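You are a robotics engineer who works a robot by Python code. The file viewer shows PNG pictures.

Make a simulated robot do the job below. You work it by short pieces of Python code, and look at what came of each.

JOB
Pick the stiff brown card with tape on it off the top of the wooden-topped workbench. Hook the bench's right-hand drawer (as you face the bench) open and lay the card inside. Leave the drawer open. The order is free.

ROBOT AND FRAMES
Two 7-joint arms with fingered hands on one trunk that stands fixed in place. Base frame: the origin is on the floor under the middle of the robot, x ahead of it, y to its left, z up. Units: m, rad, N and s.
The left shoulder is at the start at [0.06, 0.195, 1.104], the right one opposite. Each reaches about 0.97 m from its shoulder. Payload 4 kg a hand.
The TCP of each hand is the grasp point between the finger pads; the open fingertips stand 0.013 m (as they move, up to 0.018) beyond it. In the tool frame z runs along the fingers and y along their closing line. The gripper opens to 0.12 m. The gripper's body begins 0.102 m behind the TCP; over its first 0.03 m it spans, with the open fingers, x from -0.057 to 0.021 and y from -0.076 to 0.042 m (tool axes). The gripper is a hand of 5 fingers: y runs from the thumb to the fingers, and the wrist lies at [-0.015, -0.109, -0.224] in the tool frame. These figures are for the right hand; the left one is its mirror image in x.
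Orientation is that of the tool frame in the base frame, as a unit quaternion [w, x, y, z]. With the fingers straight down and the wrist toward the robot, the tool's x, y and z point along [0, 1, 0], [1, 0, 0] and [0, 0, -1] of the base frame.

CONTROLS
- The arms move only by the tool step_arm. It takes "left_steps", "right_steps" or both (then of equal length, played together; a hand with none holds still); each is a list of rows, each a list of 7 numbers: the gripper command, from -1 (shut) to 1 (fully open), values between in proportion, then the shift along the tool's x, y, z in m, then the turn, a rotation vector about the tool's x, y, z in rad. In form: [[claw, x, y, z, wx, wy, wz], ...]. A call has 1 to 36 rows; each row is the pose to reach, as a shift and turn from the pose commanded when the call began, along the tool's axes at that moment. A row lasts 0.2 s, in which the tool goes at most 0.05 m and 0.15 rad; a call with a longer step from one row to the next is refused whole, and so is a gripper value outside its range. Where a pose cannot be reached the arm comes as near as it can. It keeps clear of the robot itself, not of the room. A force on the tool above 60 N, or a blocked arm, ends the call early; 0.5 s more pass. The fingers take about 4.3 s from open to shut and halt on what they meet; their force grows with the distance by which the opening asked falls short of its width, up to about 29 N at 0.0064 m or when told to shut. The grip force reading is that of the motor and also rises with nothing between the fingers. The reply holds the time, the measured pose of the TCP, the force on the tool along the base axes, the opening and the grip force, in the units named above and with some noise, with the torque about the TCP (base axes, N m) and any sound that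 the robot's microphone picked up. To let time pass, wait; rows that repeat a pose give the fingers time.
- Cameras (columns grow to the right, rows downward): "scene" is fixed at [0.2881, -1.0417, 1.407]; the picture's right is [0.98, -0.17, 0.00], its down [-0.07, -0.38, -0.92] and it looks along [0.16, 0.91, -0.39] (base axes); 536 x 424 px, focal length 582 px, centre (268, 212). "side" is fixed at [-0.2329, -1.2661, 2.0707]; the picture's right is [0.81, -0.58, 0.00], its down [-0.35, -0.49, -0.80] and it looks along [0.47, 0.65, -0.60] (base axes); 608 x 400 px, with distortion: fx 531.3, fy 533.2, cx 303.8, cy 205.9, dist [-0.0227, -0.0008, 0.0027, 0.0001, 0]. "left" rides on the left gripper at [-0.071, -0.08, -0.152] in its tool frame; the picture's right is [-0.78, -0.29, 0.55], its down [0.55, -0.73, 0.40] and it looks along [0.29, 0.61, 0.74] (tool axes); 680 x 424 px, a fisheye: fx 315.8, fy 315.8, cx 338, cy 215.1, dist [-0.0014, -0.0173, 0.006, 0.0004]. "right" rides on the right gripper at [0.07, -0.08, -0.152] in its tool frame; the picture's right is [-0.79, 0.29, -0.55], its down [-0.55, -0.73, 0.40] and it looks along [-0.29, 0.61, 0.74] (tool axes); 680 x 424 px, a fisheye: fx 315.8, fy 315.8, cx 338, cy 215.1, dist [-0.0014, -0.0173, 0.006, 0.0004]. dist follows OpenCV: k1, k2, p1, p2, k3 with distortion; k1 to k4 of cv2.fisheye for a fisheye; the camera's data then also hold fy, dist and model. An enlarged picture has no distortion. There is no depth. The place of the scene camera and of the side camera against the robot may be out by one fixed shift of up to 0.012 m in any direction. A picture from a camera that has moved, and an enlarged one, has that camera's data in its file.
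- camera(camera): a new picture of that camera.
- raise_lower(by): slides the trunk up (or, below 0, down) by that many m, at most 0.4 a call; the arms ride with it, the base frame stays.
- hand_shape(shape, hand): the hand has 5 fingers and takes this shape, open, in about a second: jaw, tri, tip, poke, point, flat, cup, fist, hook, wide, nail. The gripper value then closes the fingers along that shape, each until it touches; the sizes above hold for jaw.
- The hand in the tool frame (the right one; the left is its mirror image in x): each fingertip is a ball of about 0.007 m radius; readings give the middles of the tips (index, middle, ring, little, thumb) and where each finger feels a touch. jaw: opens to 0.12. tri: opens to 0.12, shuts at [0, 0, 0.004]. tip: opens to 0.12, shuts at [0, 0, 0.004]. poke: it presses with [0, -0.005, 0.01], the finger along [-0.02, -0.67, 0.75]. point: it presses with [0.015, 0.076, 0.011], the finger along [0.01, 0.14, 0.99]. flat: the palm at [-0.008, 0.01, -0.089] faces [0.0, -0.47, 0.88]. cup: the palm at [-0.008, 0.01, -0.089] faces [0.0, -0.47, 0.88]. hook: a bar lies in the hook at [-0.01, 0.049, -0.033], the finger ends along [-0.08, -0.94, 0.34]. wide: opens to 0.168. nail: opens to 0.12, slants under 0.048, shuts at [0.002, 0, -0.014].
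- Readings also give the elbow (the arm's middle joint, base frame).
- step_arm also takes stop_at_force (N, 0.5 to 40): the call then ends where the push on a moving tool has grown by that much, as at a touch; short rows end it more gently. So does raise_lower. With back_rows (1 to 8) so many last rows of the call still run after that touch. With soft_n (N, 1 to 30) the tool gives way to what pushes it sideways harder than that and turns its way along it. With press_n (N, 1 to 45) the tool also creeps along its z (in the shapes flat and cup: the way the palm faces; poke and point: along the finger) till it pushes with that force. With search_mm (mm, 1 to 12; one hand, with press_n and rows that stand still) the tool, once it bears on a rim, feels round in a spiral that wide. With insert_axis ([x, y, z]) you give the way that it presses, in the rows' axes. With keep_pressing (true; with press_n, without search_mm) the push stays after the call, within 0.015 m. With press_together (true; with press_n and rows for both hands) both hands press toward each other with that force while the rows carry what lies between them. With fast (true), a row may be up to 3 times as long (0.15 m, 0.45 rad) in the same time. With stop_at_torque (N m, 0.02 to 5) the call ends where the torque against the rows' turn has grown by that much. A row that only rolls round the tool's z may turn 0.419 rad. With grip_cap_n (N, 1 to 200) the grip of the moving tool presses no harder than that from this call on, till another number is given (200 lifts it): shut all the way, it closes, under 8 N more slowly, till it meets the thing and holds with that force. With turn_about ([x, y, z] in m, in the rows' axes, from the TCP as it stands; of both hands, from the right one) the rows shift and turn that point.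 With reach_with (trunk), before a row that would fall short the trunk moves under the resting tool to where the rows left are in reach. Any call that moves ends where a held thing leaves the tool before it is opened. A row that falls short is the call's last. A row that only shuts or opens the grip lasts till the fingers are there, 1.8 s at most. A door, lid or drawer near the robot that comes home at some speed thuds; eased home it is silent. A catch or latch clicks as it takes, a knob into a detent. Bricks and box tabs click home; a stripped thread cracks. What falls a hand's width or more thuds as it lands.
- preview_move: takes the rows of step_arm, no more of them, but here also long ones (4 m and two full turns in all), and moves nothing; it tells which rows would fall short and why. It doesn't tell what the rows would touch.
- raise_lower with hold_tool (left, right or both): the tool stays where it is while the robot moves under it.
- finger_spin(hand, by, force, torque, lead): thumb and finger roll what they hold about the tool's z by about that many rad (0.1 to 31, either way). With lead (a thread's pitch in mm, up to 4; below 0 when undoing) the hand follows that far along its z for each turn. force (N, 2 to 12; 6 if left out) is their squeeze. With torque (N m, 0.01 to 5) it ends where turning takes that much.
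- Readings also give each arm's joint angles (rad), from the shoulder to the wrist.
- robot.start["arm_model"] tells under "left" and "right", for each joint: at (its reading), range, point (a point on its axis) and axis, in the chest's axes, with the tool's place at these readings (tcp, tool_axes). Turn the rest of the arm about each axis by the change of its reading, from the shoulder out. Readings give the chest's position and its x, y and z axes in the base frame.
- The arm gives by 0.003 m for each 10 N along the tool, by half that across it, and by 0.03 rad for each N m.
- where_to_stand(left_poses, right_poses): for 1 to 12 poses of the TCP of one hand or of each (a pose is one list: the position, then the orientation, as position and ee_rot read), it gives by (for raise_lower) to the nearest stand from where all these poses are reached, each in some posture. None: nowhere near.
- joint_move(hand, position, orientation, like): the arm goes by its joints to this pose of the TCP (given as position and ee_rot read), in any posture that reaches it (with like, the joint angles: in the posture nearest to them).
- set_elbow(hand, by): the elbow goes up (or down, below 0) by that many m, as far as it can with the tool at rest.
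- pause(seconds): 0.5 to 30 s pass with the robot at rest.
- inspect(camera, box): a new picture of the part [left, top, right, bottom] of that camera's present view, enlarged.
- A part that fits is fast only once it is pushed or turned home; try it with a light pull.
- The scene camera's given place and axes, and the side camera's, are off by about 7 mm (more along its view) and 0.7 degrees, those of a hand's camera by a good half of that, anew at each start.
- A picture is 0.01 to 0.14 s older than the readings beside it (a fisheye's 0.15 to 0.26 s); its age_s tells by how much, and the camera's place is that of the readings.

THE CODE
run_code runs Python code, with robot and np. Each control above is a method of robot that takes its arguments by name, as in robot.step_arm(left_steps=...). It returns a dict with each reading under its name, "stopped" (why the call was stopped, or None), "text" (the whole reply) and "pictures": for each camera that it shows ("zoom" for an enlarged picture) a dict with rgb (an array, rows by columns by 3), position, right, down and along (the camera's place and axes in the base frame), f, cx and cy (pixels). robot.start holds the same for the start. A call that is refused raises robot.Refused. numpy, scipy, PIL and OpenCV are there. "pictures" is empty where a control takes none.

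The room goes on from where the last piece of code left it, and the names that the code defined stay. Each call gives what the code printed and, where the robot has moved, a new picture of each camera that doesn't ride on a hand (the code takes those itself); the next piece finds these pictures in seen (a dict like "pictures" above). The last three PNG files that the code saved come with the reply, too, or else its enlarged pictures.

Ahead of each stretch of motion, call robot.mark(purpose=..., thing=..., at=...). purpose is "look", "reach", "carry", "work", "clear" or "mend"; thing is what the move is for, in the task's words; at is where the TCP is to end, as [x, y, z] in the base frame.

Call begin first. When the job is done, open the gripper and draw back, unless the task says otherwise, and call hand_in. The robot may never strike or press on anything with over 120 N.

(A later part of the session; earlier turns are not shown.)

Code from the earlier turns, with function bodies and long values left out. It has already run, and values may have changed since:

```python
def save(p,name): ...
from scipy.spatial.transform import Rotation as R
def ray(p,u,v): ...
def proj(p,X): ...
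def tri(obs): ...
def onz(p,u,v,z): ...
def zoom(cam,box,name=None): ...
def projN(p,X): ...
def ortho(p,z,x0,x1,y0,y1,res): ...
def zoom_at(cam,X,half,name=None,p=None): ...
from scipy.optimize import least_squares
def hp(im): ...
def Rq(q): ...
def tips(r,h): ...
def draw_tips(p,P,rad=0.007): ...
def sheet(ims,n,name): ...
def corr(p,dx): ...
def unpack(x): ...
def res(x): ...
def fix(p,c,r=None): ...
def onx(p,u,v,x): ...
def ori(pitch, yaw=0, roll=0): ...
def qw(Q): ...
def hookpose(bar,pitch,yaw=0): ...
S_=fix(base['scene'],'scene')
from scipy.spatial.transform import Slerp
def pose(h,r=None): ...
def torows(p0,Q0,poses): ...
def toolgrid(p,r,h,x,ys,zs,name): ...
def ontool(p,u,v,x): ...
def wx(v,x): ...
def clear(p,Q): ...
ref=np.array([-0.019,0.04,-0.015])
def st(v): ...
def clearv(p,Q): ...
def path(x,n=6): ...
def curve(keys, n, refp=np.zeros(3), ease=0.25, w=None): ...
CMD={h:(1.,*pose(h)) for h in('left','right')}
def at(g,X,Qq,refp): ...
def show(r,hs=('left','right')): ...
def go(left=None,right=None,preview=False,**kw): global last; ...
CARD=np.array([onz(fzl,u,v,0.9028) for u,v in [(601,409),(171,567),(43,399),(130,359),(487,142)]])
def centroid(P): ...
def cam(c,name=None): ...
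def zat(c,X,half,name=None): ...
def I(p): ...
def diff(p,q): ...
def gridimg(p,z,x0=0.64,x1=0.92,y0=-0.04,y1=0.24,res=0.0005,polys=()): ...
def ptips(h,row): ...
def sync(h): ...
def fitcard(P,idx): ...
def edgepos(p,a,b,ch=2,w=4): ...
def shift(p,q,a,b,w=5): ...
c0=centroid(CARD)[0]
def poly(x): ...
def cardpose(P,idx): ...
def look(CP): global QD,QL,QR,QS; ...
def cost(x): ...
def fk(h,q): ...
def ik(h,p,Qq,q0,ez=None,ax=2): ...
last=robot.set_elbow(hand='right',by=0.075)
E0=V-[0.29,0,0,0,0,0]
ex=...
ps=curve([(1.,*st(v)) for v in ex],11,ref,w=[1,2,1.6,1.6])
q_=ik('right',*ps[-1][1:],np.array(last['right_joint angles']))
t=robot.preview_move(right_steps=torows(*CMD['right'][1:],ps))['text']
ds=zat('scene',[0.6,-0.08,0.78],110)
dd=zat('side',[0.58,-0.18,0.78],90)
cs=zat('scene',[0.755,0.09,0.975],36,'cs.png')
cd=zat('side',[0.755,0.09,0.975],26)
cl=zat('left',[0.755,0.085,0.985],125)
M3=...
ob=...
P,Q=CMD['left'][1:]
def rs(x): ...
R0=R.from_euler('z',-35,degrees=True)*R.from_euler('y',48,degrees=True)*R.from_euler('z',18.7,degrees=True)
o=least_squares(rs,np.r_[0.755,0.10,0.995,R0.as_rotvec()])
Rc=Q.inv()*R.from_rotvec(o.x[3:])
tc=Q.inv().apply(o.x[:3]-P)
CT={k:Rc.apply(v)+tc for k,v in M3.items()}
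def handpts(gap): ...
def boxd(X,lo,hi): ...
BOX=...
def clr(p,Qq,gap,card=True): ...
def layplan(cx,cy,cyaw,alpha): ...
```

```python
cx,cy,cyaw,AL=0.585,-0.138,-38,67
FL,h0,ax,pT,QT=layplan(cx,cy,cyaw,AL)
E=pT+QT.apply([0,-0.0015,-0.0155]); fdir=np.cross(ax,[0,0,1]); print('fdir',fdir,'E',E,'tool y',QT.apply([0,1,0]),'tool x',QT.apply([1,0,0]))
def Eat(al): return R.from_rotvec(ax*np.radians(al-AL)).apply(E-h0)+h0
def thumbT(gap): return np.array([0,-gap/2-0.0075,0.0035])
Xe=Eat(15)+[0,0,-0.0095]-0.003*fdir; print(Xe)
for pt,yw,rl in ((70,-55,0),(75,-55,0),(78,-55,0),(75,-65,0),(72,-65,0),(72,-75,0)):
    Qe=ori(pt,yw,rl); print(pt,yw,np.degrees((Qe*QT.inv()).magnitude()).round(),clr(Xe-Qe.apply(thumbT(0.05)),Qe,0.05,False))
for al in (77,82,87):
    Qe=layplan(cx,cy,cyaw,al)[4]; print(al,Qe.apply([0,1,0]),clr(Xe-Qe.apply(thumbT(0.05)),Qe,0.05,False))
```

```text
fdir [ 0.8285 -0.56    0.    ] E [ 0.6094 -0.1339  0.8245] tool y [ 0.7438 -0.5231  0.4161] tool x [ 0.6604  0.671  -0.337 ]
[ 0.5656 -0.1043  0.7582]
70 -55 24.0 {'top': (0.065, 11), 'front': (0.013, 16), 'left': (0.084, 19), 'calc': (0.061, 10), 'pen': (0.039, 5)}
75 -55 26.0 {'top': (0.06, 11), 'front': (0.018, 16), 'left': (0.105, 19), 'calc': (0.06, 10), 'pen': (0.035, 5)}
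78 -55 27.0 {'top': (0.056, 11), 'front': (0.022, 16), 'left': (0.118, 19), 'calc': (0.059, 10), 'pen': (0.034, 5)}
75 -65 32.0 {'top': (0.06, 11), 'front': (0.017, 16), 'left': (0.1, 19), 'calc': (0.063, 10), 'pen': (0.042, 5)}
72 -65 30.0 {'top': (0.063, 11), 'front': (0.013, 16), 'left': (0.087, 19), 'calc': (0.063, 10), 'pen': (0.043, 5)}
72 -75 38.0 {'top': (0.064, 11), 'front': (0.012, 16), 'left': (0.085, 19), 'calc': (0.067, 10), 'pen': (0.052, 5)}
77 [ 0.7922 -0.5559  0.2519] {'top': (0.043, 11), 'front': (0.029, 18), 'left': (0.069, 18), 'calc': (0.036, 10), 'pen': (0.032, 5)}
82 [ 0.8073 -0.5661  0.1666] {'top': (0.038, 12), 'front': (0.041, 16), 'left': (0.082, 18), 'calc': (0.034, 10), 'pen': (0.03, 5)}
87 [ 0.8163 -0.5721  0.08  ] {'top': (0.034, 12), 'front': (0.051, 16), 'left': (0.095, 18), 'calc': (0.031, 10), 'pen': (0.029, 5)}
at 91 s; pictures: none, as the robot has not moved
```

```python
Qe=layplan(cx,cy,cyaw,80)[4]
SL=Slerp([0,1],R.concatenate([CMD['left'][2],QT]))
keys=[CMD['left'],(-1,np.array([0.665,-0.01,1.012]),SL(0.55)),(-1,np.array([0.611,-0.115,0.965]),SL(0.95)),(-1,pT+[-0.002,0,0.07],QT),(-1,pT+[0,0,0.012],QT)]
ps=curve(keys,15,ease=0.3)
for g,p,Qq in ps: print(p,min((v[0],k,v[1]) for k,v in clr(p,Qq,0).items()))
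t=robot.preview_move(left_steps=torows(*CMD['left'][1:],ps+[(-1,pT,QT),(0,Xe-Qe.apply(thumbT(0.05)),Qe),(0,Xe-Qe.apply(thumbT(0.05))+[-0.015,0.015,0],Qe),(1,np.array([0.58,-0.08,0.98]),Qe)]))['text']; print(t)
if t.startswith('every') and min(v[0] for g,p,Qq in ps for v in clr(p,Qq,0).values())>0.015:
    robot.mark(purpose='carry',thing='the stiff brown card with tape on it',at=list(map(float,pT)))
    go(left=ps)
    cam('left','l.png'); q=zat('scene',[0.59,-0.14,0.82],90,'s.png')
```

```text
[0.7402 0.1078 1.013 ] (0.042, 'top', 26)
[0.7324 0.0966 1.013 ] (0.042, 'top', 26)
[0.7197 0.078  1.0129] (0.042, 'top', 26)
[0.7027 0.0521 1.0127] (0.041, 'top', 26)
[0.682  0.0189 1.0124] (0.041, 'top', 26)
[ 0.6626 -0.0142  1.0118] (0.044, 'top', 25)
[ 0.6411 -0.0507  1.0041] (0.046, 'top', 22)
[ 0.6212 -0.0865  0.9878] (0.028, 'top', 22)
[ 0.6112 -0.1133  0.967 ] (0.023, 'top', 22)
[ 0.6104 -0.1308  0.9363] (0.024, 'top', 22)
[ 0.6101 -0.142   0.8944] (0.044, 'top', 22)
[ 0.6104 -0.1428  0.8638] (0.032, 'top', 9)
[ 0.6112 -0.1428  0.8419] (0.03, 'top', 9)
[ 0.6119 -0.1428  0.8285] (0.029, 'top', 9)
[ 0.6121 -0.1428  0.8241] (0.029, 'top', 11)
every row is in reach
left fingertips at the last pose, as now bent (base frame): [[0.578, -0.091, 0.981], [0.589, -0.079, 0.973], [0.595, -0.026, 1.041], [0.602, -0.014, 1.041], [0.573, -0.077, 0.976]]
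t 94.5 stopped None
  left_position: [0.6123, -0.1416, 0.8246]
  left_ee_rot: [0.27, 0.87, 0.406, -0.069]
  left_wrist_force: [0.5, -0.5, -0.9]
  left_ft_torque: [0.0, 0.0, 0.02]
  left_finger_gap: 0.0008
  left_finger_force: 9.9
  left_shape: tri
  left_fingertips: [[-0.008, 0.005, 0.0039], [0.0095, 0.0049, 0.0055], [0.0253, -0.006, -0.0796], [0.0381, -0.0064, -0.0843], [0.0, -0.0079, 0.0023]]
  left_touch: [[-0.0086, -0.0004, 0.0047], [0.0097, 0.0001, 0.0039], -, -, [0.0001, -0.0028, 0.0035]]
  left_joint angles: [-1.082, 1.609, -0.977, 1.887, -0.422, -1.306, 1.192]
  left_elbow: [0.2509, -0.0942, 1.1744]
  left joints allow a turn about the tool's z of: [4.189, -3.491]
at 94 s; pictures: scene, side, l.png, s.png
```

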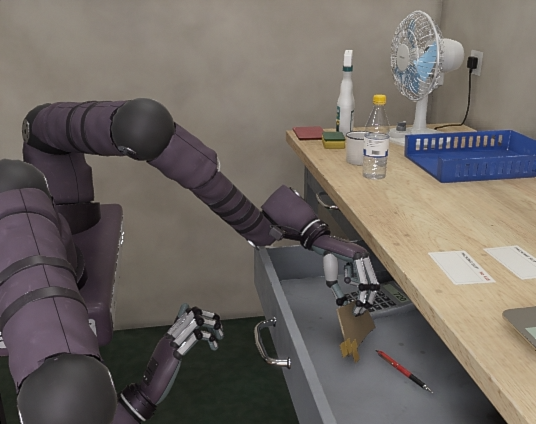

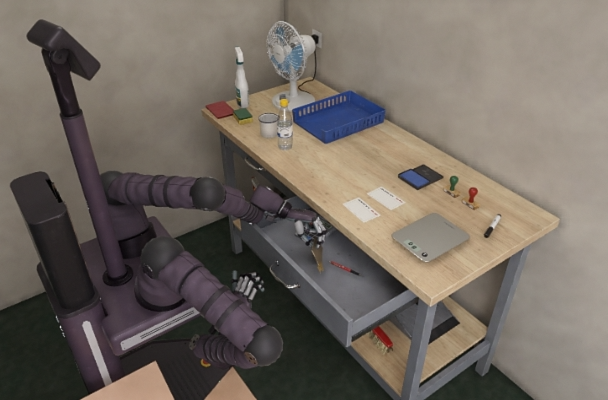

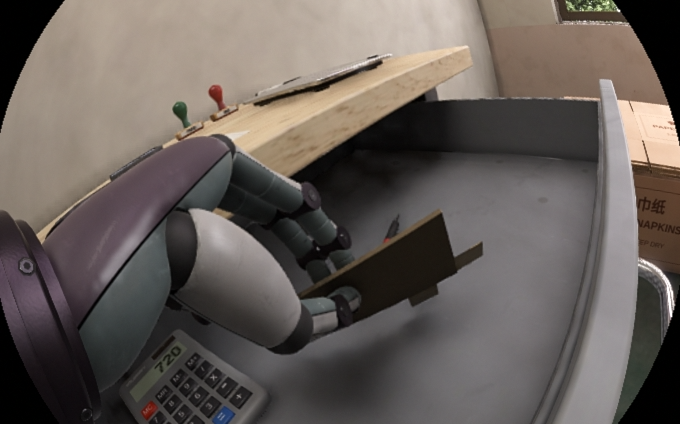

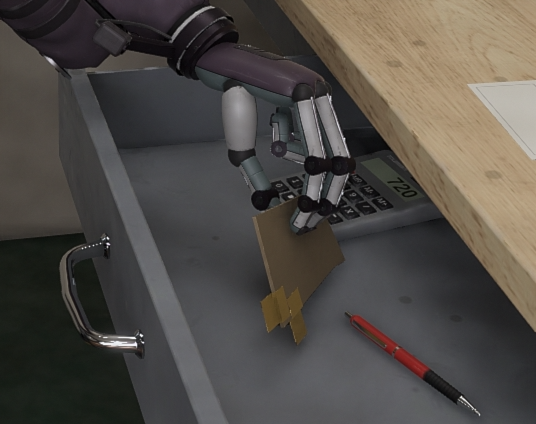

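```python
ql_=np.array(last['left_joint angles'])
w1=zoom('scene',[215,180,335,275],'s.png'); w2=zoom('side',[215,175,305,245],'d.png')
pe=Xe-Qe.apply(thumbT(0.05))
for nm,(p,Qq) in dict(now=CMD['left'][1:],touch=(pT,QT),end=(pe,Qe)).items():
    q_=ik('left',p,Qq,ql_); a_,b_,pts=fk('left',q_)
    q2=q_.copy();q2[5]+=0.01; a6=(fk('left',q2)[1]*b_.inv()).as_rotvec()/0.01
    print(nm,q_.round(2),'wrist',pts[5],'axis6',a6,'disc ends',pts[5]+0.075*a6,pts[5]-0.075*a6,'px',proj(S_,pts[5]+0.075*a6),proj(S_,pts[5]-0.075*a6))
```

```text
now [-1.08  1.61 -0.98  1.88 -0.42 -1.3   1.19] wrist [0.5182 0.0416 0.9627] axis6 [0.7383 0.1534 0.6568] disc ends [0.5736 0.0531 1.012 ] [0.4628 0.0301 0.9135] px [311.7585 181.1385] [260.1782 233.8753]
touch [-1.07  1.63 -0.96  1.87 -0.41 -1.3   1.18] wrist [0.5182 0.0416 0.9507] axis6 [0.7437 0.162  0.6486] disc ends [0.574  0.0538 0.9994] [0.4624 0.0295 0.9021] px [311.6942 186.8588] [260.0623 239.11  ]
end [-1.05  1.65 -0.98  1.86 -0.6  -1.22  1.32] wrist [0.5277 0.0432 0.9438] axis6 [ 0.8055 -0.0142  0.5924] disc ends [0.5881 0.0422 0.9882] [0.4673 0.0443 0.8993] px [319.6767 193.522 ] [261.193  237.1607]
at 94 s; pictures: s.png, d.png
```

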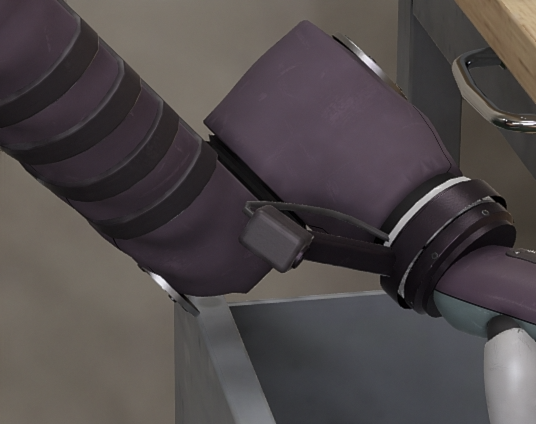

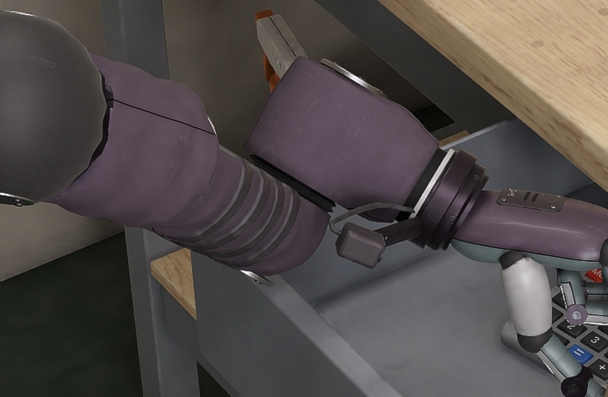

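```python
print('disc',tri([(fix(w1,'scene'),(168,292)),(fix(w2,'side'),(255,276))]),'low',tri([(fix(w1,'scene'),(198,314)),(fix(w2,'side'),(271,285))]))
AL=71; FL,h0,ax,pT,QT=layplan(cx,cy,cyaw,AL); E=pT+QT.apply([0,-0.0015,-0.0155]); print(clr(pT,QT,0))
def wristlow(p,Qq):
    q_=ik('left',p,Qq,np.array(last['left_joint angles'])); a_,b_,pts=fk('left',q_); q2=q_.copy();q2[5]+=0.01; a6=(fk('left',q2)[1]*b_.inv()).as_rotvec()/0.01
    return pts[5]-0.098*a6-[0,0,0.021*np.hypot(a6[0],a6[1])]
print(wristlow(*CMD['left'][1:]),wristlow(pT,QT))
ps=curve([CMD['left'],(-1,pT+[0,0,-0.0015],QT)],4,ease=0)
go(left=ps,stop_at_force=3)
cam('left','l.png'); q=zat('scene',[0.61,-0.16,0.79],50,'s.png')
```

```text
disc (array([0.4449, 0.0122, 0.8983]), [0.001, 0.001]) low (array([0.4585, 0.0163, 0.8833]), [0.0001, 0.0001])
{'top': (0.021, 11), 'front': (0.058, 18), 'left': (0.094, 19), 'calc': (0.037, 22), 'pen': (0.033, 23)}
[0.4459 0.0266 0.8825] [0.457  0.0248 0.8846]
t 95.9 stopped stopped in row 4 (left hand): the force on the tool changed by as much as was asked; the commanded pose now lies on the row's line, as far along as the tool got
  left_position: [0.616, -0.1435, 0.8168]
  left_ee_rot: [0.249, 0.873, 0.412, -0.08]
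  left_wrist_force: [-0.3, 0.1, -0.7]
  left_ft_torque: [0.02, -0.02, 0.02]
  left_finger_gap: 0.0011
  left_finger_force: 10.1
  left_shape: tri
  left_fingertips: [[-0.008, 0.005, 0.0039], [0.0088, 0.0047, 0.0038], [0.0253, -0.006, -0.0796], [0.0381, -0.0064, -0.0843], [-0.0001, -0.0098, 0.0028]]
  left_touch: [[-0.0076, -0.0001, 0.0037], [0.0081, -0.0003, 0.0041], -, -, [0.0001, -0.0027, 0.0034]]
  left_joint angles: [-1.072, 1.604, -0.981, 1.859, -0.478, -1.262, 1.227]
  left_elbow: [0.2566, -0.094, 1.1705]
  left joints allow a turn about the tool's z of: [4.189, -3.316]
  stopped in row 4 (left hand): the force on the tool changed by as much as was asked; the commanded pose now lies on the row's line, as far along as the tool got
at 96 s; pictures: scene, side, l.png, s.png
```

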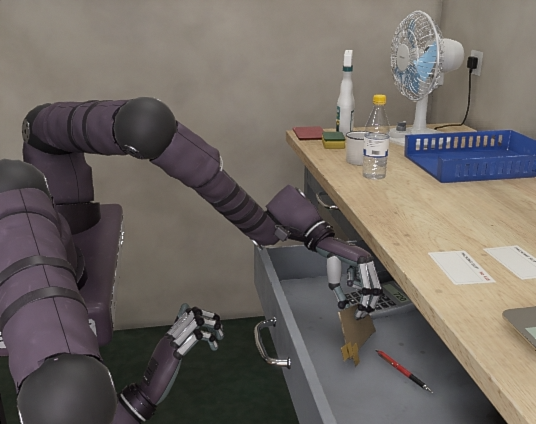

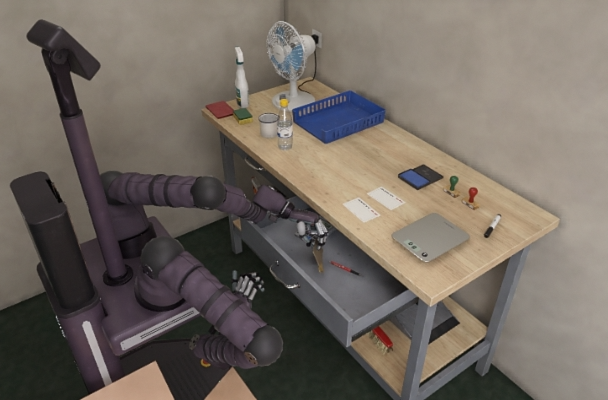

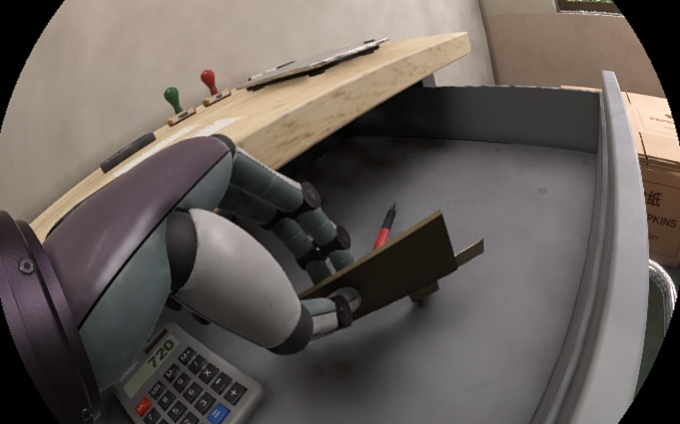

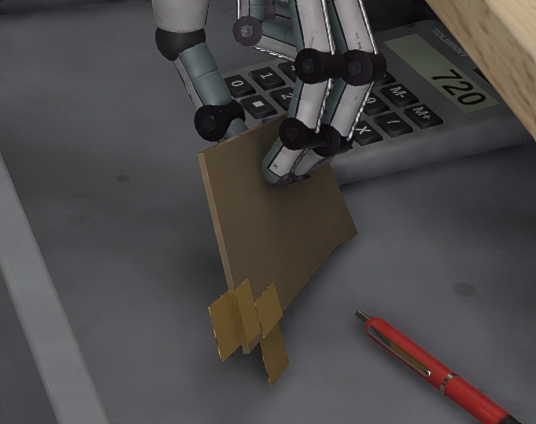

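```python
sync('left'); print(CMD['left'][1]-pT)
G_=lambda gap: gap/0.06-1
X0_=pT+QT.apply(thumbT(0.002)); off0=X0_-E; off1=np.array([0,0,-0.0095])-0.004*fdir
ps=[]
for al,gap,t in zip((62,57,51,45,39,33,27,23,21),np.linspace(0.02,0.05,9),np.linspace(0.12,1,9)):
    Qq=layplan(cx,cy,cyaw,AL+(82-AL)*t**1.5)[4]
    X=Eat(al)+off0*(1-t)+off1*t; ps.append((G_(gap),X-Qq.apply(thumbT(gap)),Qq))
    print(al,X,ps[-1][1],min((v[0],k) for k,v in clr(ps[-1][1],Qq,gap,False).items()),wristlow(ps[-1][1],Qq)[2].round(3))
robot.mark(purpose='carry',thing='the stiff brown card with tape on it',at=list(map(float,ps[-1][1])))
go(left=ps,preview=True)
go(left=[(G_(0.014),pT,QT)]*3)
q=zat('scene',[0.61,-0.16,0.79],50,'s0.png')
if last['left_finger_gap']>0.006:
    go(left=ps)
    print(tips(last,'left'))
cam('left','l.png'); q=zat('scene',[0.59,-0.15,0.78],60,'s.png')
```

```text
cmd [ 0.6143 -0.1446  0.8166] meas [ 0.616  -0.1435  0.8168] drot [0.0006 0.0004 0.0022]
[-0.0017  0.0008  0.0029]
62 [ 0.5995 -0.1347  0.8035] [ 0.6128 -0.1425  0.8125] (0.024, 'top') 0.885
57 [ 0.5943 -0.1302  0.8007] [ 0.6091 -0.139   0.8102] (0.026, 'top') 0.886
51 [ 0.5883 -0.1253  0.7965] [ 0.6047 -0.1352  0.8063] (0.029, 'top') 0.885
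45 [ 0.5828 -0.1206  0.7915] [ 0.6009 -0.1317  0.8015] (0.032, 'top') 0.884
39 [ 0.5779 -0.1164  0.7859] [ 0.5976 -0.1286  0.7959] (0.034, 'top') 0.883
33 [ 0.5736 -0.1125  0.7797] [ 0.595  -0.1259  0.7895] (0.035, 'top') 0.881
27 [ 0.57   -0.1091  0.7729] [ 0.593  -0.1237  0.7825] (0.036, 'top') 0.879
23 [ 0.5679 -0.1068  0.7685] [ 0.5928 -0.1226  0.7777] (0.034, 'pen') 0.879
21 [ 0.5671 -0.1053  0.7668] [ 0.5937 -0.1223  0.7754] (0.031, 'pen') 0.881
every row is in reach
left fingertips at the last pose, as now bent (base frame): [[0.593, -0.132, 0.776], [0.603, -0.12, 0.769], [0.61, -0.069, 0.838], [0.618, -0.057, 0.837], [0.586, -0.118, 0.771]]
t 97.2 stopped None
  left_position: [0.6158, -0.1451, 0.8141]
  left_ee_rot: [0.241, 0.874, 0.414, -0.084]
  left_wrist_force: [1.4, -0.8, 0.0]
  left_mean force: [-0.34, -0.25, 0.94]
  left_ft_torque: [0.04, 0.01, 0.03]
  left_finger_gap: 0.0146
  left_finger_force: 0.1
  left_shape: tri
  left_fingertips: [[-0.0086, 0.0128, 0.0036], [0.0092, 0.014, 0.0047], [0.0245, -0.0101, -0.0659], [0.0373, -0.0106, -0.0744], [0.0003, -0.017, 0.0039]]
  left_touch: [-, -, -, -, [-0.0017, -0.0098, 0.003]]
  left_joint angles: [-1.068, 1.604, -0.983, 1.848, -0.497, -1.244, 1.241]
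  left_elbow: [0.258, -0.0894, 1.1733]
  left joints allow a turn about the tool's z of: [4.363, -3.316]
t 99.6 stopped None
  left_position: [0.5949, -0.1216, 0.776]
  left_ee_rot: [0.162, 0.875, 0.437, -0.13]
  left_wrist_force: [0.6, 0.1, -0.8]
  left_ft_torque: [0.02, -0.02, 0.0]
  left_finger_gap: 0.0552
  left_finger_force: 0.0
  left_shape: tri
  left_fingertips: [[-0.0083, 0.0317, 0.0035], [0.0087, 0.032, 0.0049], [0.0245, -0.0101, -0.0659], [0.0378, -0.011, -0.0732], [-0.0008, -0.0358, 0.0028]]
  left_touch: [-, -, -, -, [-0.0004, -0.0362, -0.0163]]
  left_joint angles: [-1.049, 1.616, -0.997, 1.859, -0.668, -1.192, 1.351]
  left_elbow: [0.2649, -0.0902, 1.1686]
  left joints allow a turn about the tool's z of: [4.712, -3.142]
[[ 0.6153 -0.1469  0.7813]
 [ 0.6254 -0.1354  0.7737]
 [ 0.6067 -0.072   0.8255]
 [ 0.6144 -0.059   0.8271]
 [ 0.5653 -0.103   0.7677]]
at 100 s; pictures: scene, side, s0.png, l.png, s.png
```

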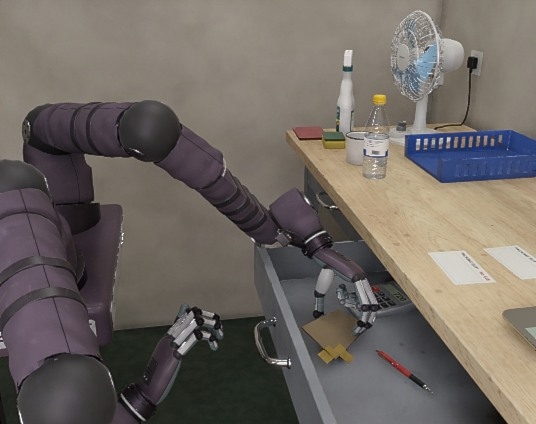

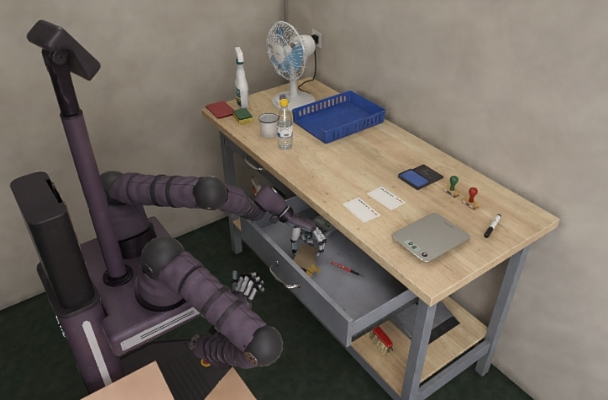

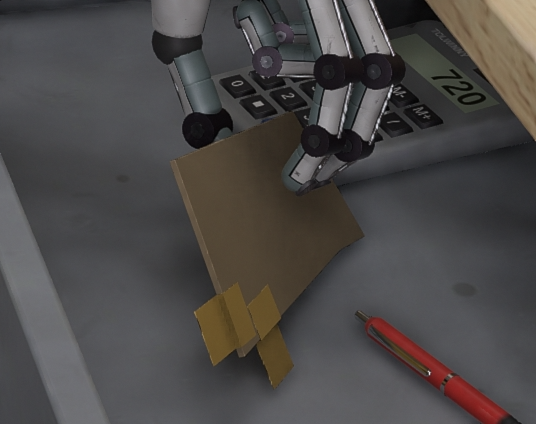

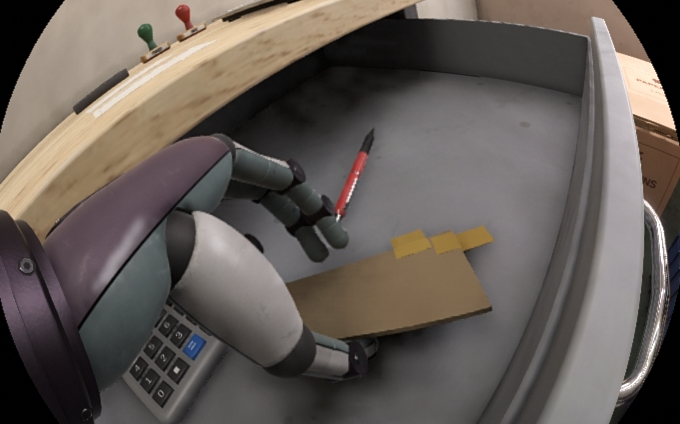

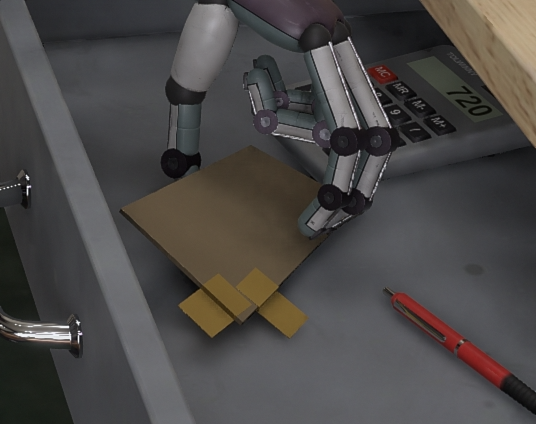

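```python
g,p,Qq=CMD['left']
robot.mark(purpose='clear',thing='the stiff brown card with tape on it',at=[0.56,0.02,1.05])
ps=[(G_(0.05+0.026*t),p+np.array([-0.007,0.012,0.001])*t,Qq) for t in np.linspace(1/6,1,6)]
print(clr(ps[-1][1],Qq,0.08,False),wristlow(ps[-1][1],Qq))
go(left=ps)
print(tips(last,'left'))
cam('left','l.png'); q=zat('scene',[0.59,-0.15,0.78],60,'s.png')
```

```text
{'top': (0.04, 11), 'front': (0.046, 15), 'left': (0.084, 18), 'calc': (0.042, 10), 'pen': (0.032, 5)} [0.4476 0.0542 0.8835]
t 101.5 stopped None
  left_position: [0.5858, -0.1095, 0.7766]
  left_ee_rot: [0.162, 0.875, 0.437, -0.13]
  left_wrist_force: [0.2, 0.6, -0.2]
  left_ft_torque: [0.01, -0.02, 0.03]
  left_finger_gap: 0.0796
  left_finger_force: 0.1
  left_shape: tri
  left_fingertips: [[-0.0083, 0.0445, 0.0031], [0.0094, 0.0439, 0.005], [0.0245, -0.0101, -0.0659], [0.0378, -0.011, -0.0732], [0.0003, -0.0506, 0.004]]
  left_touch: [-, -, -, -, [-0.0021, -0.0465, -0.0148]]
  left_joint angles: [-1.047, 1.606, -0.997, 1.899, -0.668, -1.216, 1.326]
  left_elbow: [0.265, -0.0905, 1.1703]
  left joints allow a turn about the tool's z of: [4.712, -3.142]
[[ 0.6166 -0.1419  0.7844]
 [ 0.6263 -0.1295  0.776 ]
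 [ 0.5976 -0.0599  0.8261]
 [ 0.6053 -0.0469  0.8277]
 [ 0.5448 -0.0823  0.7642]]
at 102 s; pictures: scene, side, l.png, s.png
```

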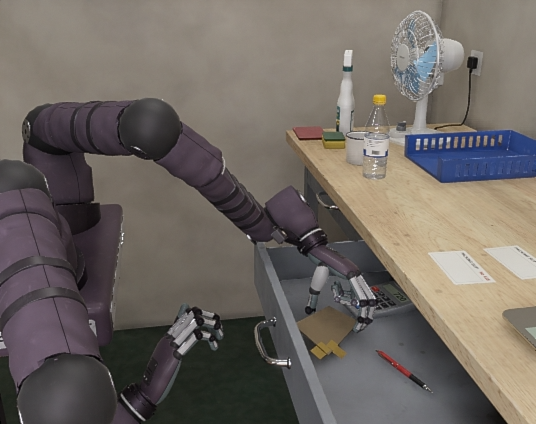

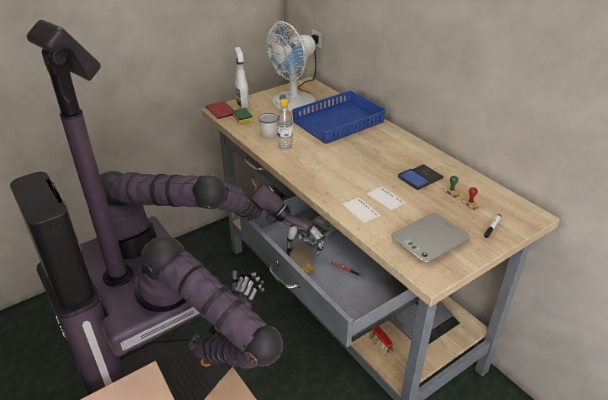

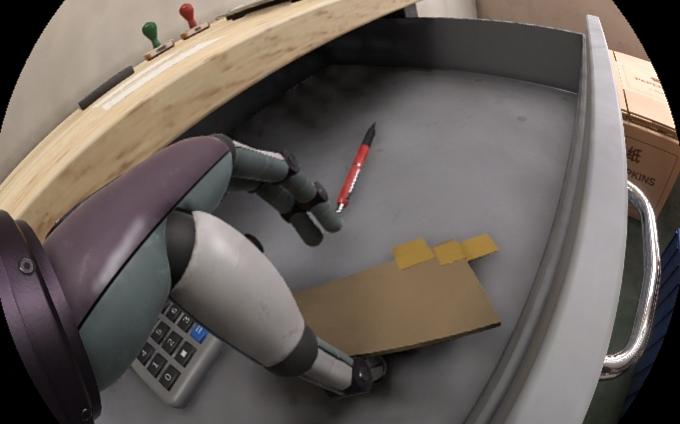

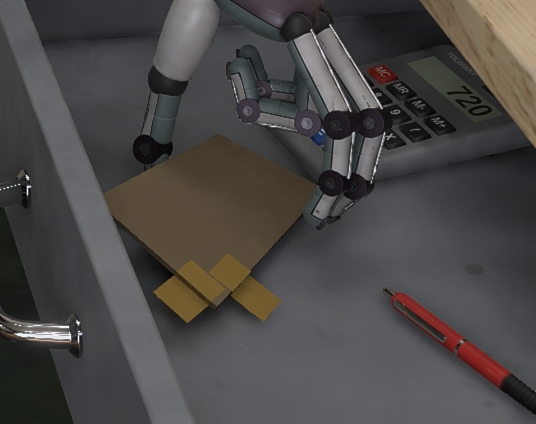

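```python
Tt=tips(last,'left')[4]
a1=zat('left',Tt+[0,0,0.012],55); a2=zat('scene',Tt+[0.005,0,0.015],20); a3=zat('side',Tt+[0.01,-0.01,0.015],16)
sheet([I(a2),I(a3)],2,'s.png'); save(a1,'l.png')
cl=zat('left',[0.55,-0.14,0.765],125,'cl.png')
```

```text
at 102 s; pictures: s.png, l.png, cl.png
```

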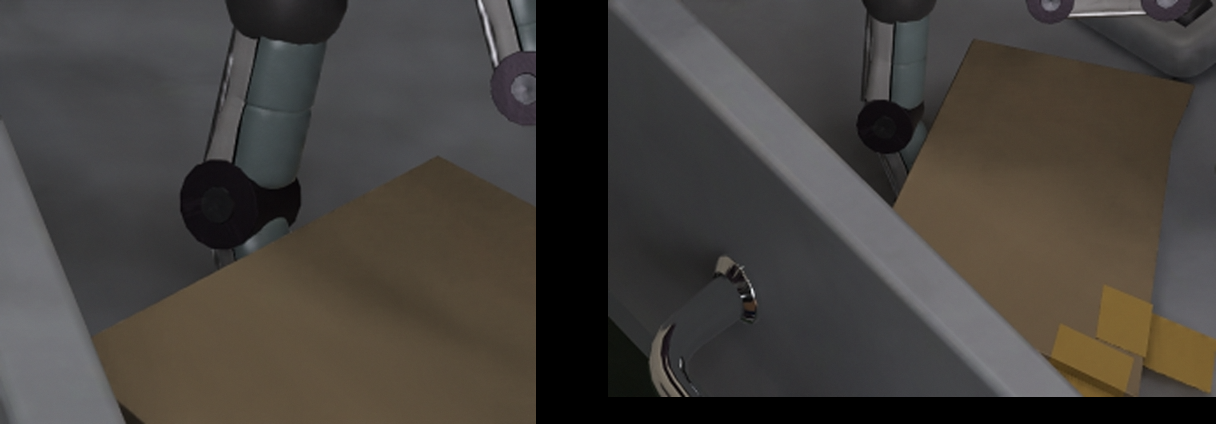

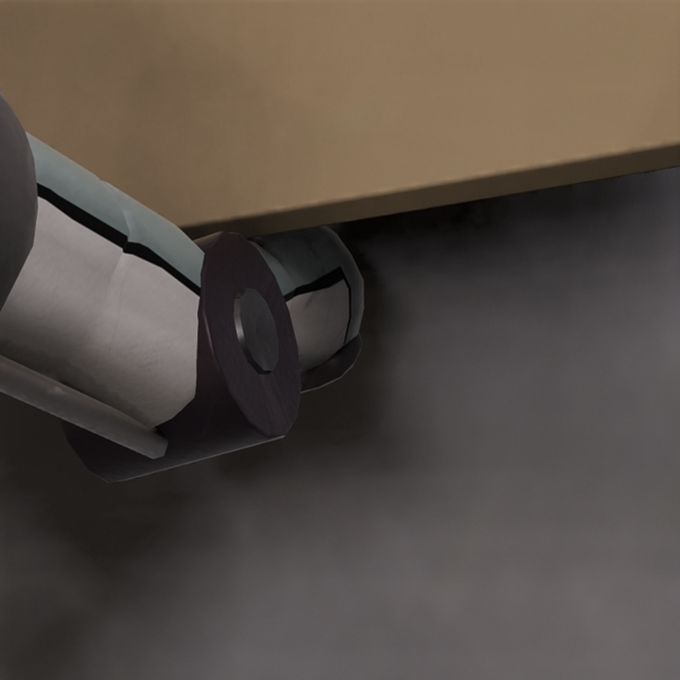

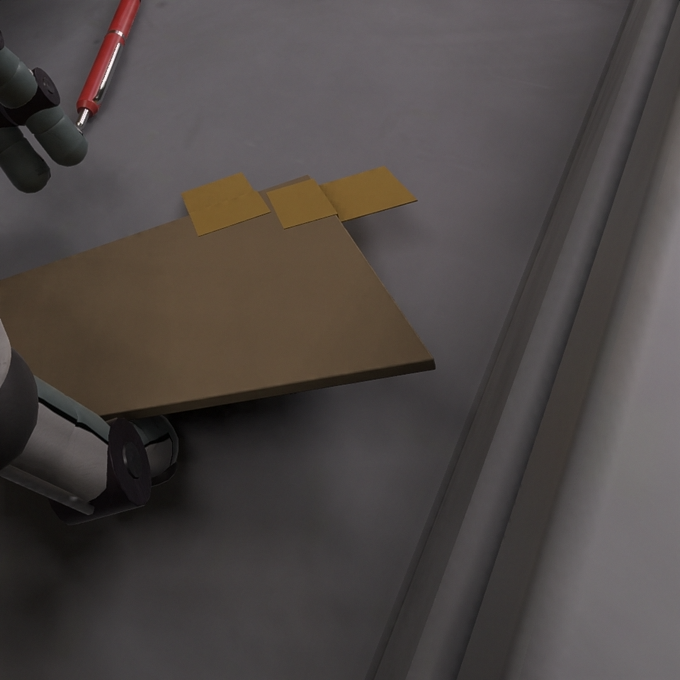

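```python
g,p,Qq=CMD['left']
ps=[(G_(0.076+0.044*min(1,1.15*t)),p+np.array([0.005,-0.001,-0.004])*t,Qq) for t in np.linspace(1/8,1,8)]
print(clr(ps[-1][1],Qq,0.10,False),wristlow(ps[-1][1],Qq))
go(left=ps)
print(tips(last,'left'))
cam('left','l.png'); q=zat('scene',[0.59,-0.15,0.78],60,'s.png')
```

```text
{'top': (0.037, 11), 'front': (0.044, 1), 'left': (0.081, 18), 'calc': (0.036, 10), 'pen': (0.022, 5)} [0.4526 0.0531 0.8796]
t 113.9 stopped None
  left_position: [0.5918, -0.1107, 0.773]
  left_ee_rot: [0.162, 0.875, 0.437, -0.13]
  left_wrist_force: [0.2, 0.6, -0.7]
  left_ft_torque: [-0.03, 0.01, -0.01]
  left_finger_gap: 0.1117
  left_finger_force: 0.2
  left_shape: tri
  left_fingertips: [[-0.0098, 0.0676, 0.0047], [0.0077, 0.0675, 0.0048], [0.0245, -0.0101, -0.0659], [0.0378, -0.011, -0.0732], [-0.0051, -0.0626, 0.0011]]
  left_touch: [-, -, -, -, [-0.0054, -0.0514, -0.0132]]
  left_joint angles: [-1.035, 1.611, -0.993, 1.878, -0.67, -1.21, 1.326]
  left_elbow: [0.2686, -0.0884, 1.1667]
  left joints allow a turn about the tool's z of: [4.712, -3.142]
[[ 0.6402 -0.1579  0.7838]
 [ 0.6504 -0.1452  0.7772]
 [ 0.6036 -0.0611  0.8225]
 [ 0.6113 -0.0481  0.8241]
 [ 0.5382 -0.0794  0.7632]]
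at 115 s; pictures: scene, side, l.png, s.png
```

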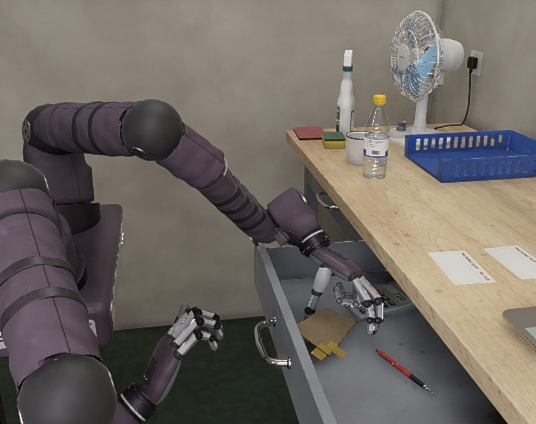

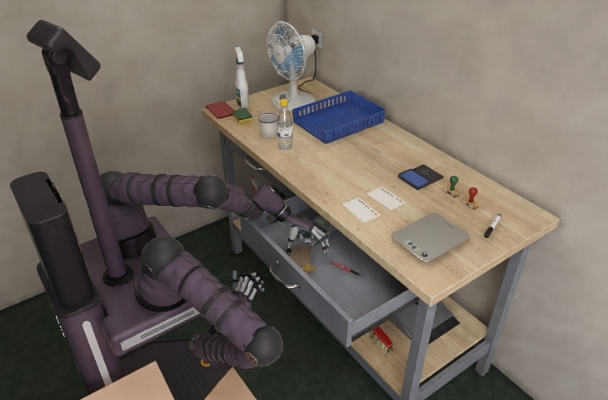

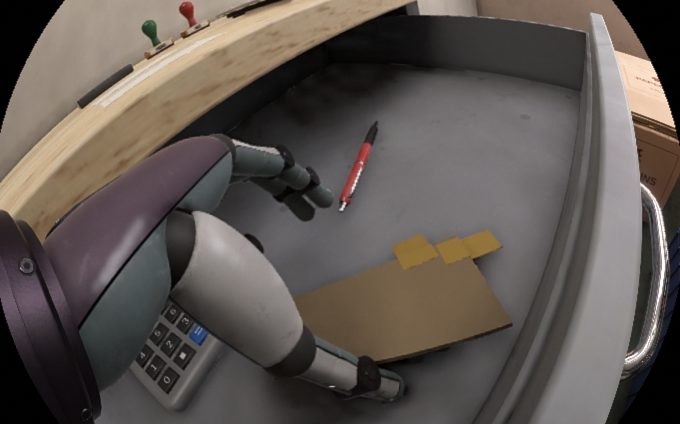

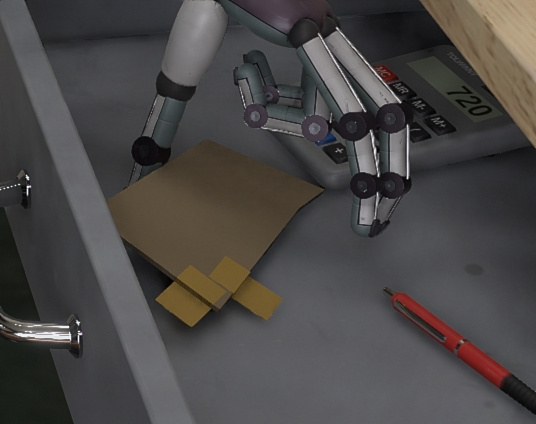

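```python
Tt=tips(last,'left')[4]
a1=zat('left',Tt+[0,0,0.012],55); a2=zat('scene',Tt+[0.005,0,0.015],20); a3=zat('side',Tt+[0.01,-0.01,0.015],16)
sheet([I(a2),I(a3),I(a1)],2,'s.png')
cl=zat('left',[0.55,-0.14,0.765],125,'cl.png'); cs=zat('scene',[0.56,-0.13,0.77],40,'cs.png')
```

```text
at 120 s; pictures: s.png, cl.png, cs.png
```

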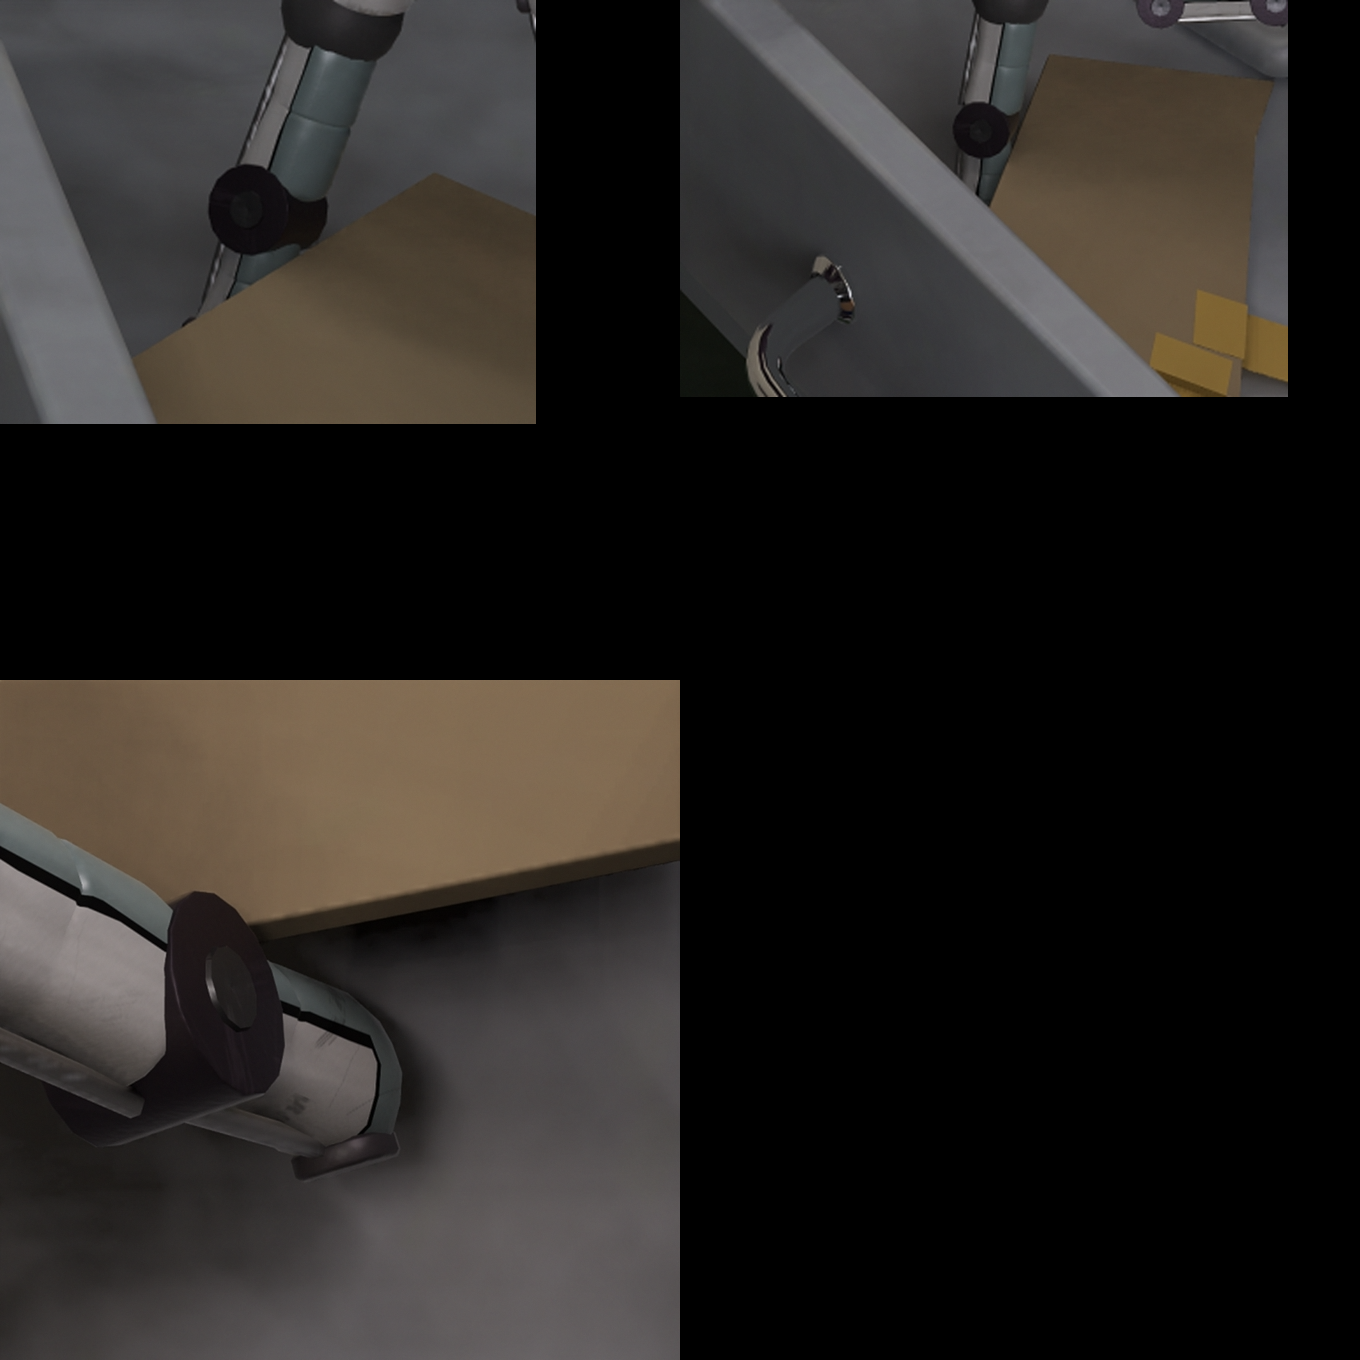

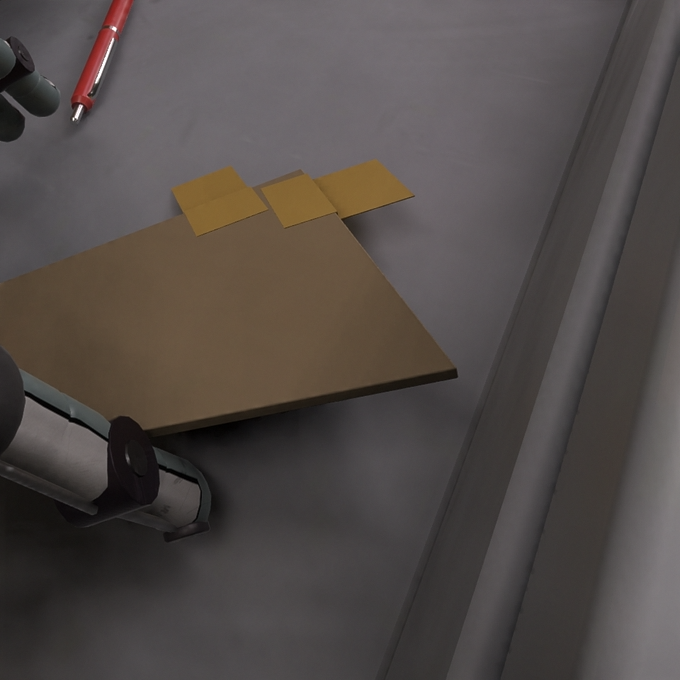

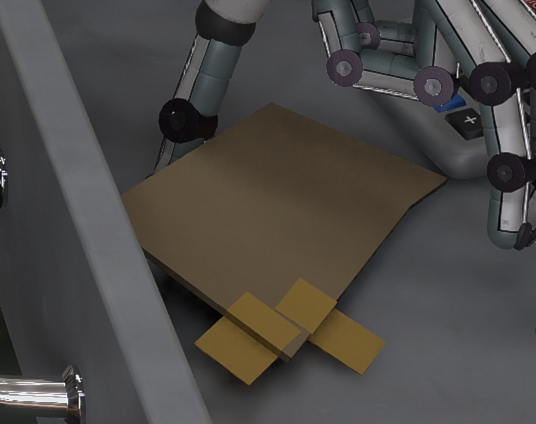

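```python
ob=[('D',cl,(457,373)),('C',cl,(300,171)),('F1b',cl,(231,166)),('F1a',cl,(171,188)),('F2',cl,(376,159)),('F2b',cl,(415,197)),('A',cs,(272,103)),('B',cs,(447,180)),('C',cs,(290,359)),('F1b',cs,(363,374)),('F1a',cs,(386,344)),('F2',cs,(249,385)),('F2b',cs,(194,344))]
o=least_squares(rs,np.r_[0.57,-0.12,0.76,(R.from_rotvec(ax*0.35)*R.from_euler('z',cyaw,degrees=True)).as_rotvec()]); print(np.std(o.fun))
Rw=R.from_rotvec(o.x[3:]); tw=o.x[:3]; nw=Rw.apply([0,0,1]); print({k:(Rw.apply(v)+tw).round(3) for k,v in M3.items()},np.degrees(np.arccos(nw[2])))
g,p,Qq=CMD['left']; KC=p+Qq.apply([-0.0054,-0.0514,-0.0132]); print('contact',KC,Rw.inv().apply(KC-tw))
kc=np.array([-0.0004,-0.0355,-0.0163]); mt=np.array([0.0087,0.031,0.0049]); it=np.array([-0.0083,0.031,0.0035])
KC2=KC+0.006*fdir
for al in (80,82,85,88,91):
    Q2=layplan(cx,cy,cyaw,al)[4]; p2=KC2-Q2.apply(kc)
    print(al,'middle in card frame',Rw.inv().apply(p2+Q2.apply(mt)-tw-0.006*fdir)+[*c0,0],'index',Rw.inv().apply(p2+Q2.apply(it)-tw-0.006*fdir)+[*c0,0],'thumb z',(p2+Q2.apply([0,-0.035,0.003]))[2].round(4),clr(p2,Q2,0.05,False)['top'],wristlow(p2,Q2)[2].round(3))
```

```text
0.3835971184226047
{'D': array([ 0.496, -0.129,  0.789]), 'A': array([ 0.584, -0.049,  0.775]), 'B': array([ 0.648, -0.074,  0.749]), 'N': array([ 0.626, -0.095,  0.752]), 'C': array([ 0.553, -0.185,  0.759]), 'F1a': array([ 0.594, -0.166,  0.747]), 'F1b': array([ 0.58 , -0.185,  0.749]), 'F2': array([ 0.535, -0.199,  0.761]), 'F2b': array([ 0.52 , -0.184,  0.769])} 20.6056531877409
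contact [ 0.5482 -0.0809  0.7779] [-0.036   0.0133 -0.0005]
80 middle in card frame [0.8582 0.112  0.0153] index [0.8543 0.0965 0.0213] thumb z 0.7603 (0.05, 11) 0.873
82 middle in card frame [0.8588 0.1121 0.0129] index [0.8551 0.0966 0.019 ] thumb z 0.7602 (0.049, 11) 0.877
85 middle in card frame [0.8594 0.1122 0.0093] index [0.856  0.0967 0.0156] thumb z 0.76 (0.047, 12) 0.883
88 middle in card frame [0.8598 0.1123 0.0056] index [0.8568 0.0968 0.0121] thumb z 0.7599 (0.045, 12) 0.888
91 middle in card frame [0.86   0.1124 0.0019] index [0.8574 0.0969 0.0086] thumb z 0.7599 (0.044, 12) 0.893
at 120 s; pictures: none, as the robot has not moved
```

```python
print('inner wall',onz(cl,380,678,0.745),onz(cl,628,0,0.745))
kc=np.array([-0.0004,-0.0295,-0.016]); mt=np.array([0.0087,0.0235,0.005])
KC2=KC+np.array([0.012,-0.010,0.012]); Q2=layplan(cx,cy,cyaw,82)[4]; p2=KC2-Q2.apply(kc); print(p2-p,clr(p2,Q2,0.035,False),wristlow(p2,Q2))
robot.mark(purpose='mend',thing='the stiff brown card with tape on it',at=list(map(float,p2)))
ps=[(G_(0.034),p+(p2-p)*t,Q2) for t in np.linspace(0.2,1,5)]
go(left=ps)
if last['left_finger_gap']>0.04: go(left=[ps[-1]]*int(np.ceil((last['left_finger_gap']-0.034)/0.028/0.2)))
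print(tips(last,'left'))
cl=zat('left',[0.56,-0.14,0.765],135,'cl.png'); cs=zat('scene',[0.57,-0.13,0.77],42,'cs.png')
```

```text
inner wall [ 0.4888 -0.08    0.745 ] [ 0.4891 -0.3253  0.745 ]
[-0.0088 -0.0023  0.0076] {'top': (0.043, 11), 'front': (0.045, 15), 'left': (0.089, 18), 'calc': (0.047, 10), 'pen': (0.051, 5)} [0.4436 0.0505 0.8874]
t 121.5 stopped None
  left_position: [0.5818, -0.114, 0.7801]
  left_ee_rot: [0.162, 0.875, 0.437, -0.13]
  left_wrist_force: [-1.0, 0.3, 0.0]
  left_ft_torque: [-0.01, -0.01, -0.02]
  left_finger_gap: 0.0713
  left_finger_force: 9.7
  left_shape: tri
  left_fingertips: [[-0.008, 0.0277, 0.0045], [0.0082, 0.0292, 0.0028], [0.0242, -0.0101, -0.0701], [0.037, -0.0118, -0.0772], [0.0007, -0.0425, 0.0063]]
  left_touch: [-, -, -, -, [-0.0008, -0.0378, -0.0117]]
  left_joint angles: [-1.066, 1.606, -1.0, 1.913, -0.661, -1.22, 1.332]
  left_elbow: [0.2572, -0.0904, 1.1732]
  left joints allow a turn about the tool's z of: [4.538, -3.142]
t 123.7 stopped None
  left_position: [0.5818, -0.1139, 0.7801]
  left_ee_rot: [0.162, 0.875, 0.437, -0.13]
  left_wrist_force: [1.0, -0.1, -0.6]
  left_mean force: [0.12, -0.16, 0.18]
  left_ft_torque: [0.0, -0.03, 0.01]
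  left_finger_gap: 0.0336
  left_finger_force: 0.0
  left_shape: tri
  left_fingertips: [[-0.0088, 0.0243, 0.0046], [0.009, 0.0239, 0.0043], [0.0243, -0.0108, -0.0657], [0.0374, -0.0113, -0.0743], [-0.0006, -0.0251, 0.004]]
  left_touch: [-, -, -, -, [-0.0008, -0.0261, -0.0151]]
  left_joint angles: [-1.066, 1.606, -1.0, 1.913, -0.661, -1.22, 1.332]
  left_elbow: [0.2572, -0.0904, 1.1732]
  left joints allow a turn about the tool's z of: [4.538, -3.142]
[[ 0.5959 -0.1358  0.7833]
 [ 0.606  -0.1226  0.7769]
 [ 0.5929 -0.0641  0.8293]
 [ 0.6009 -0.051   0.8323]
 [ 0.5608 -0.1017  0.7724]]
at 124 s; pictures: scene, side, cl.png, cs.png
```

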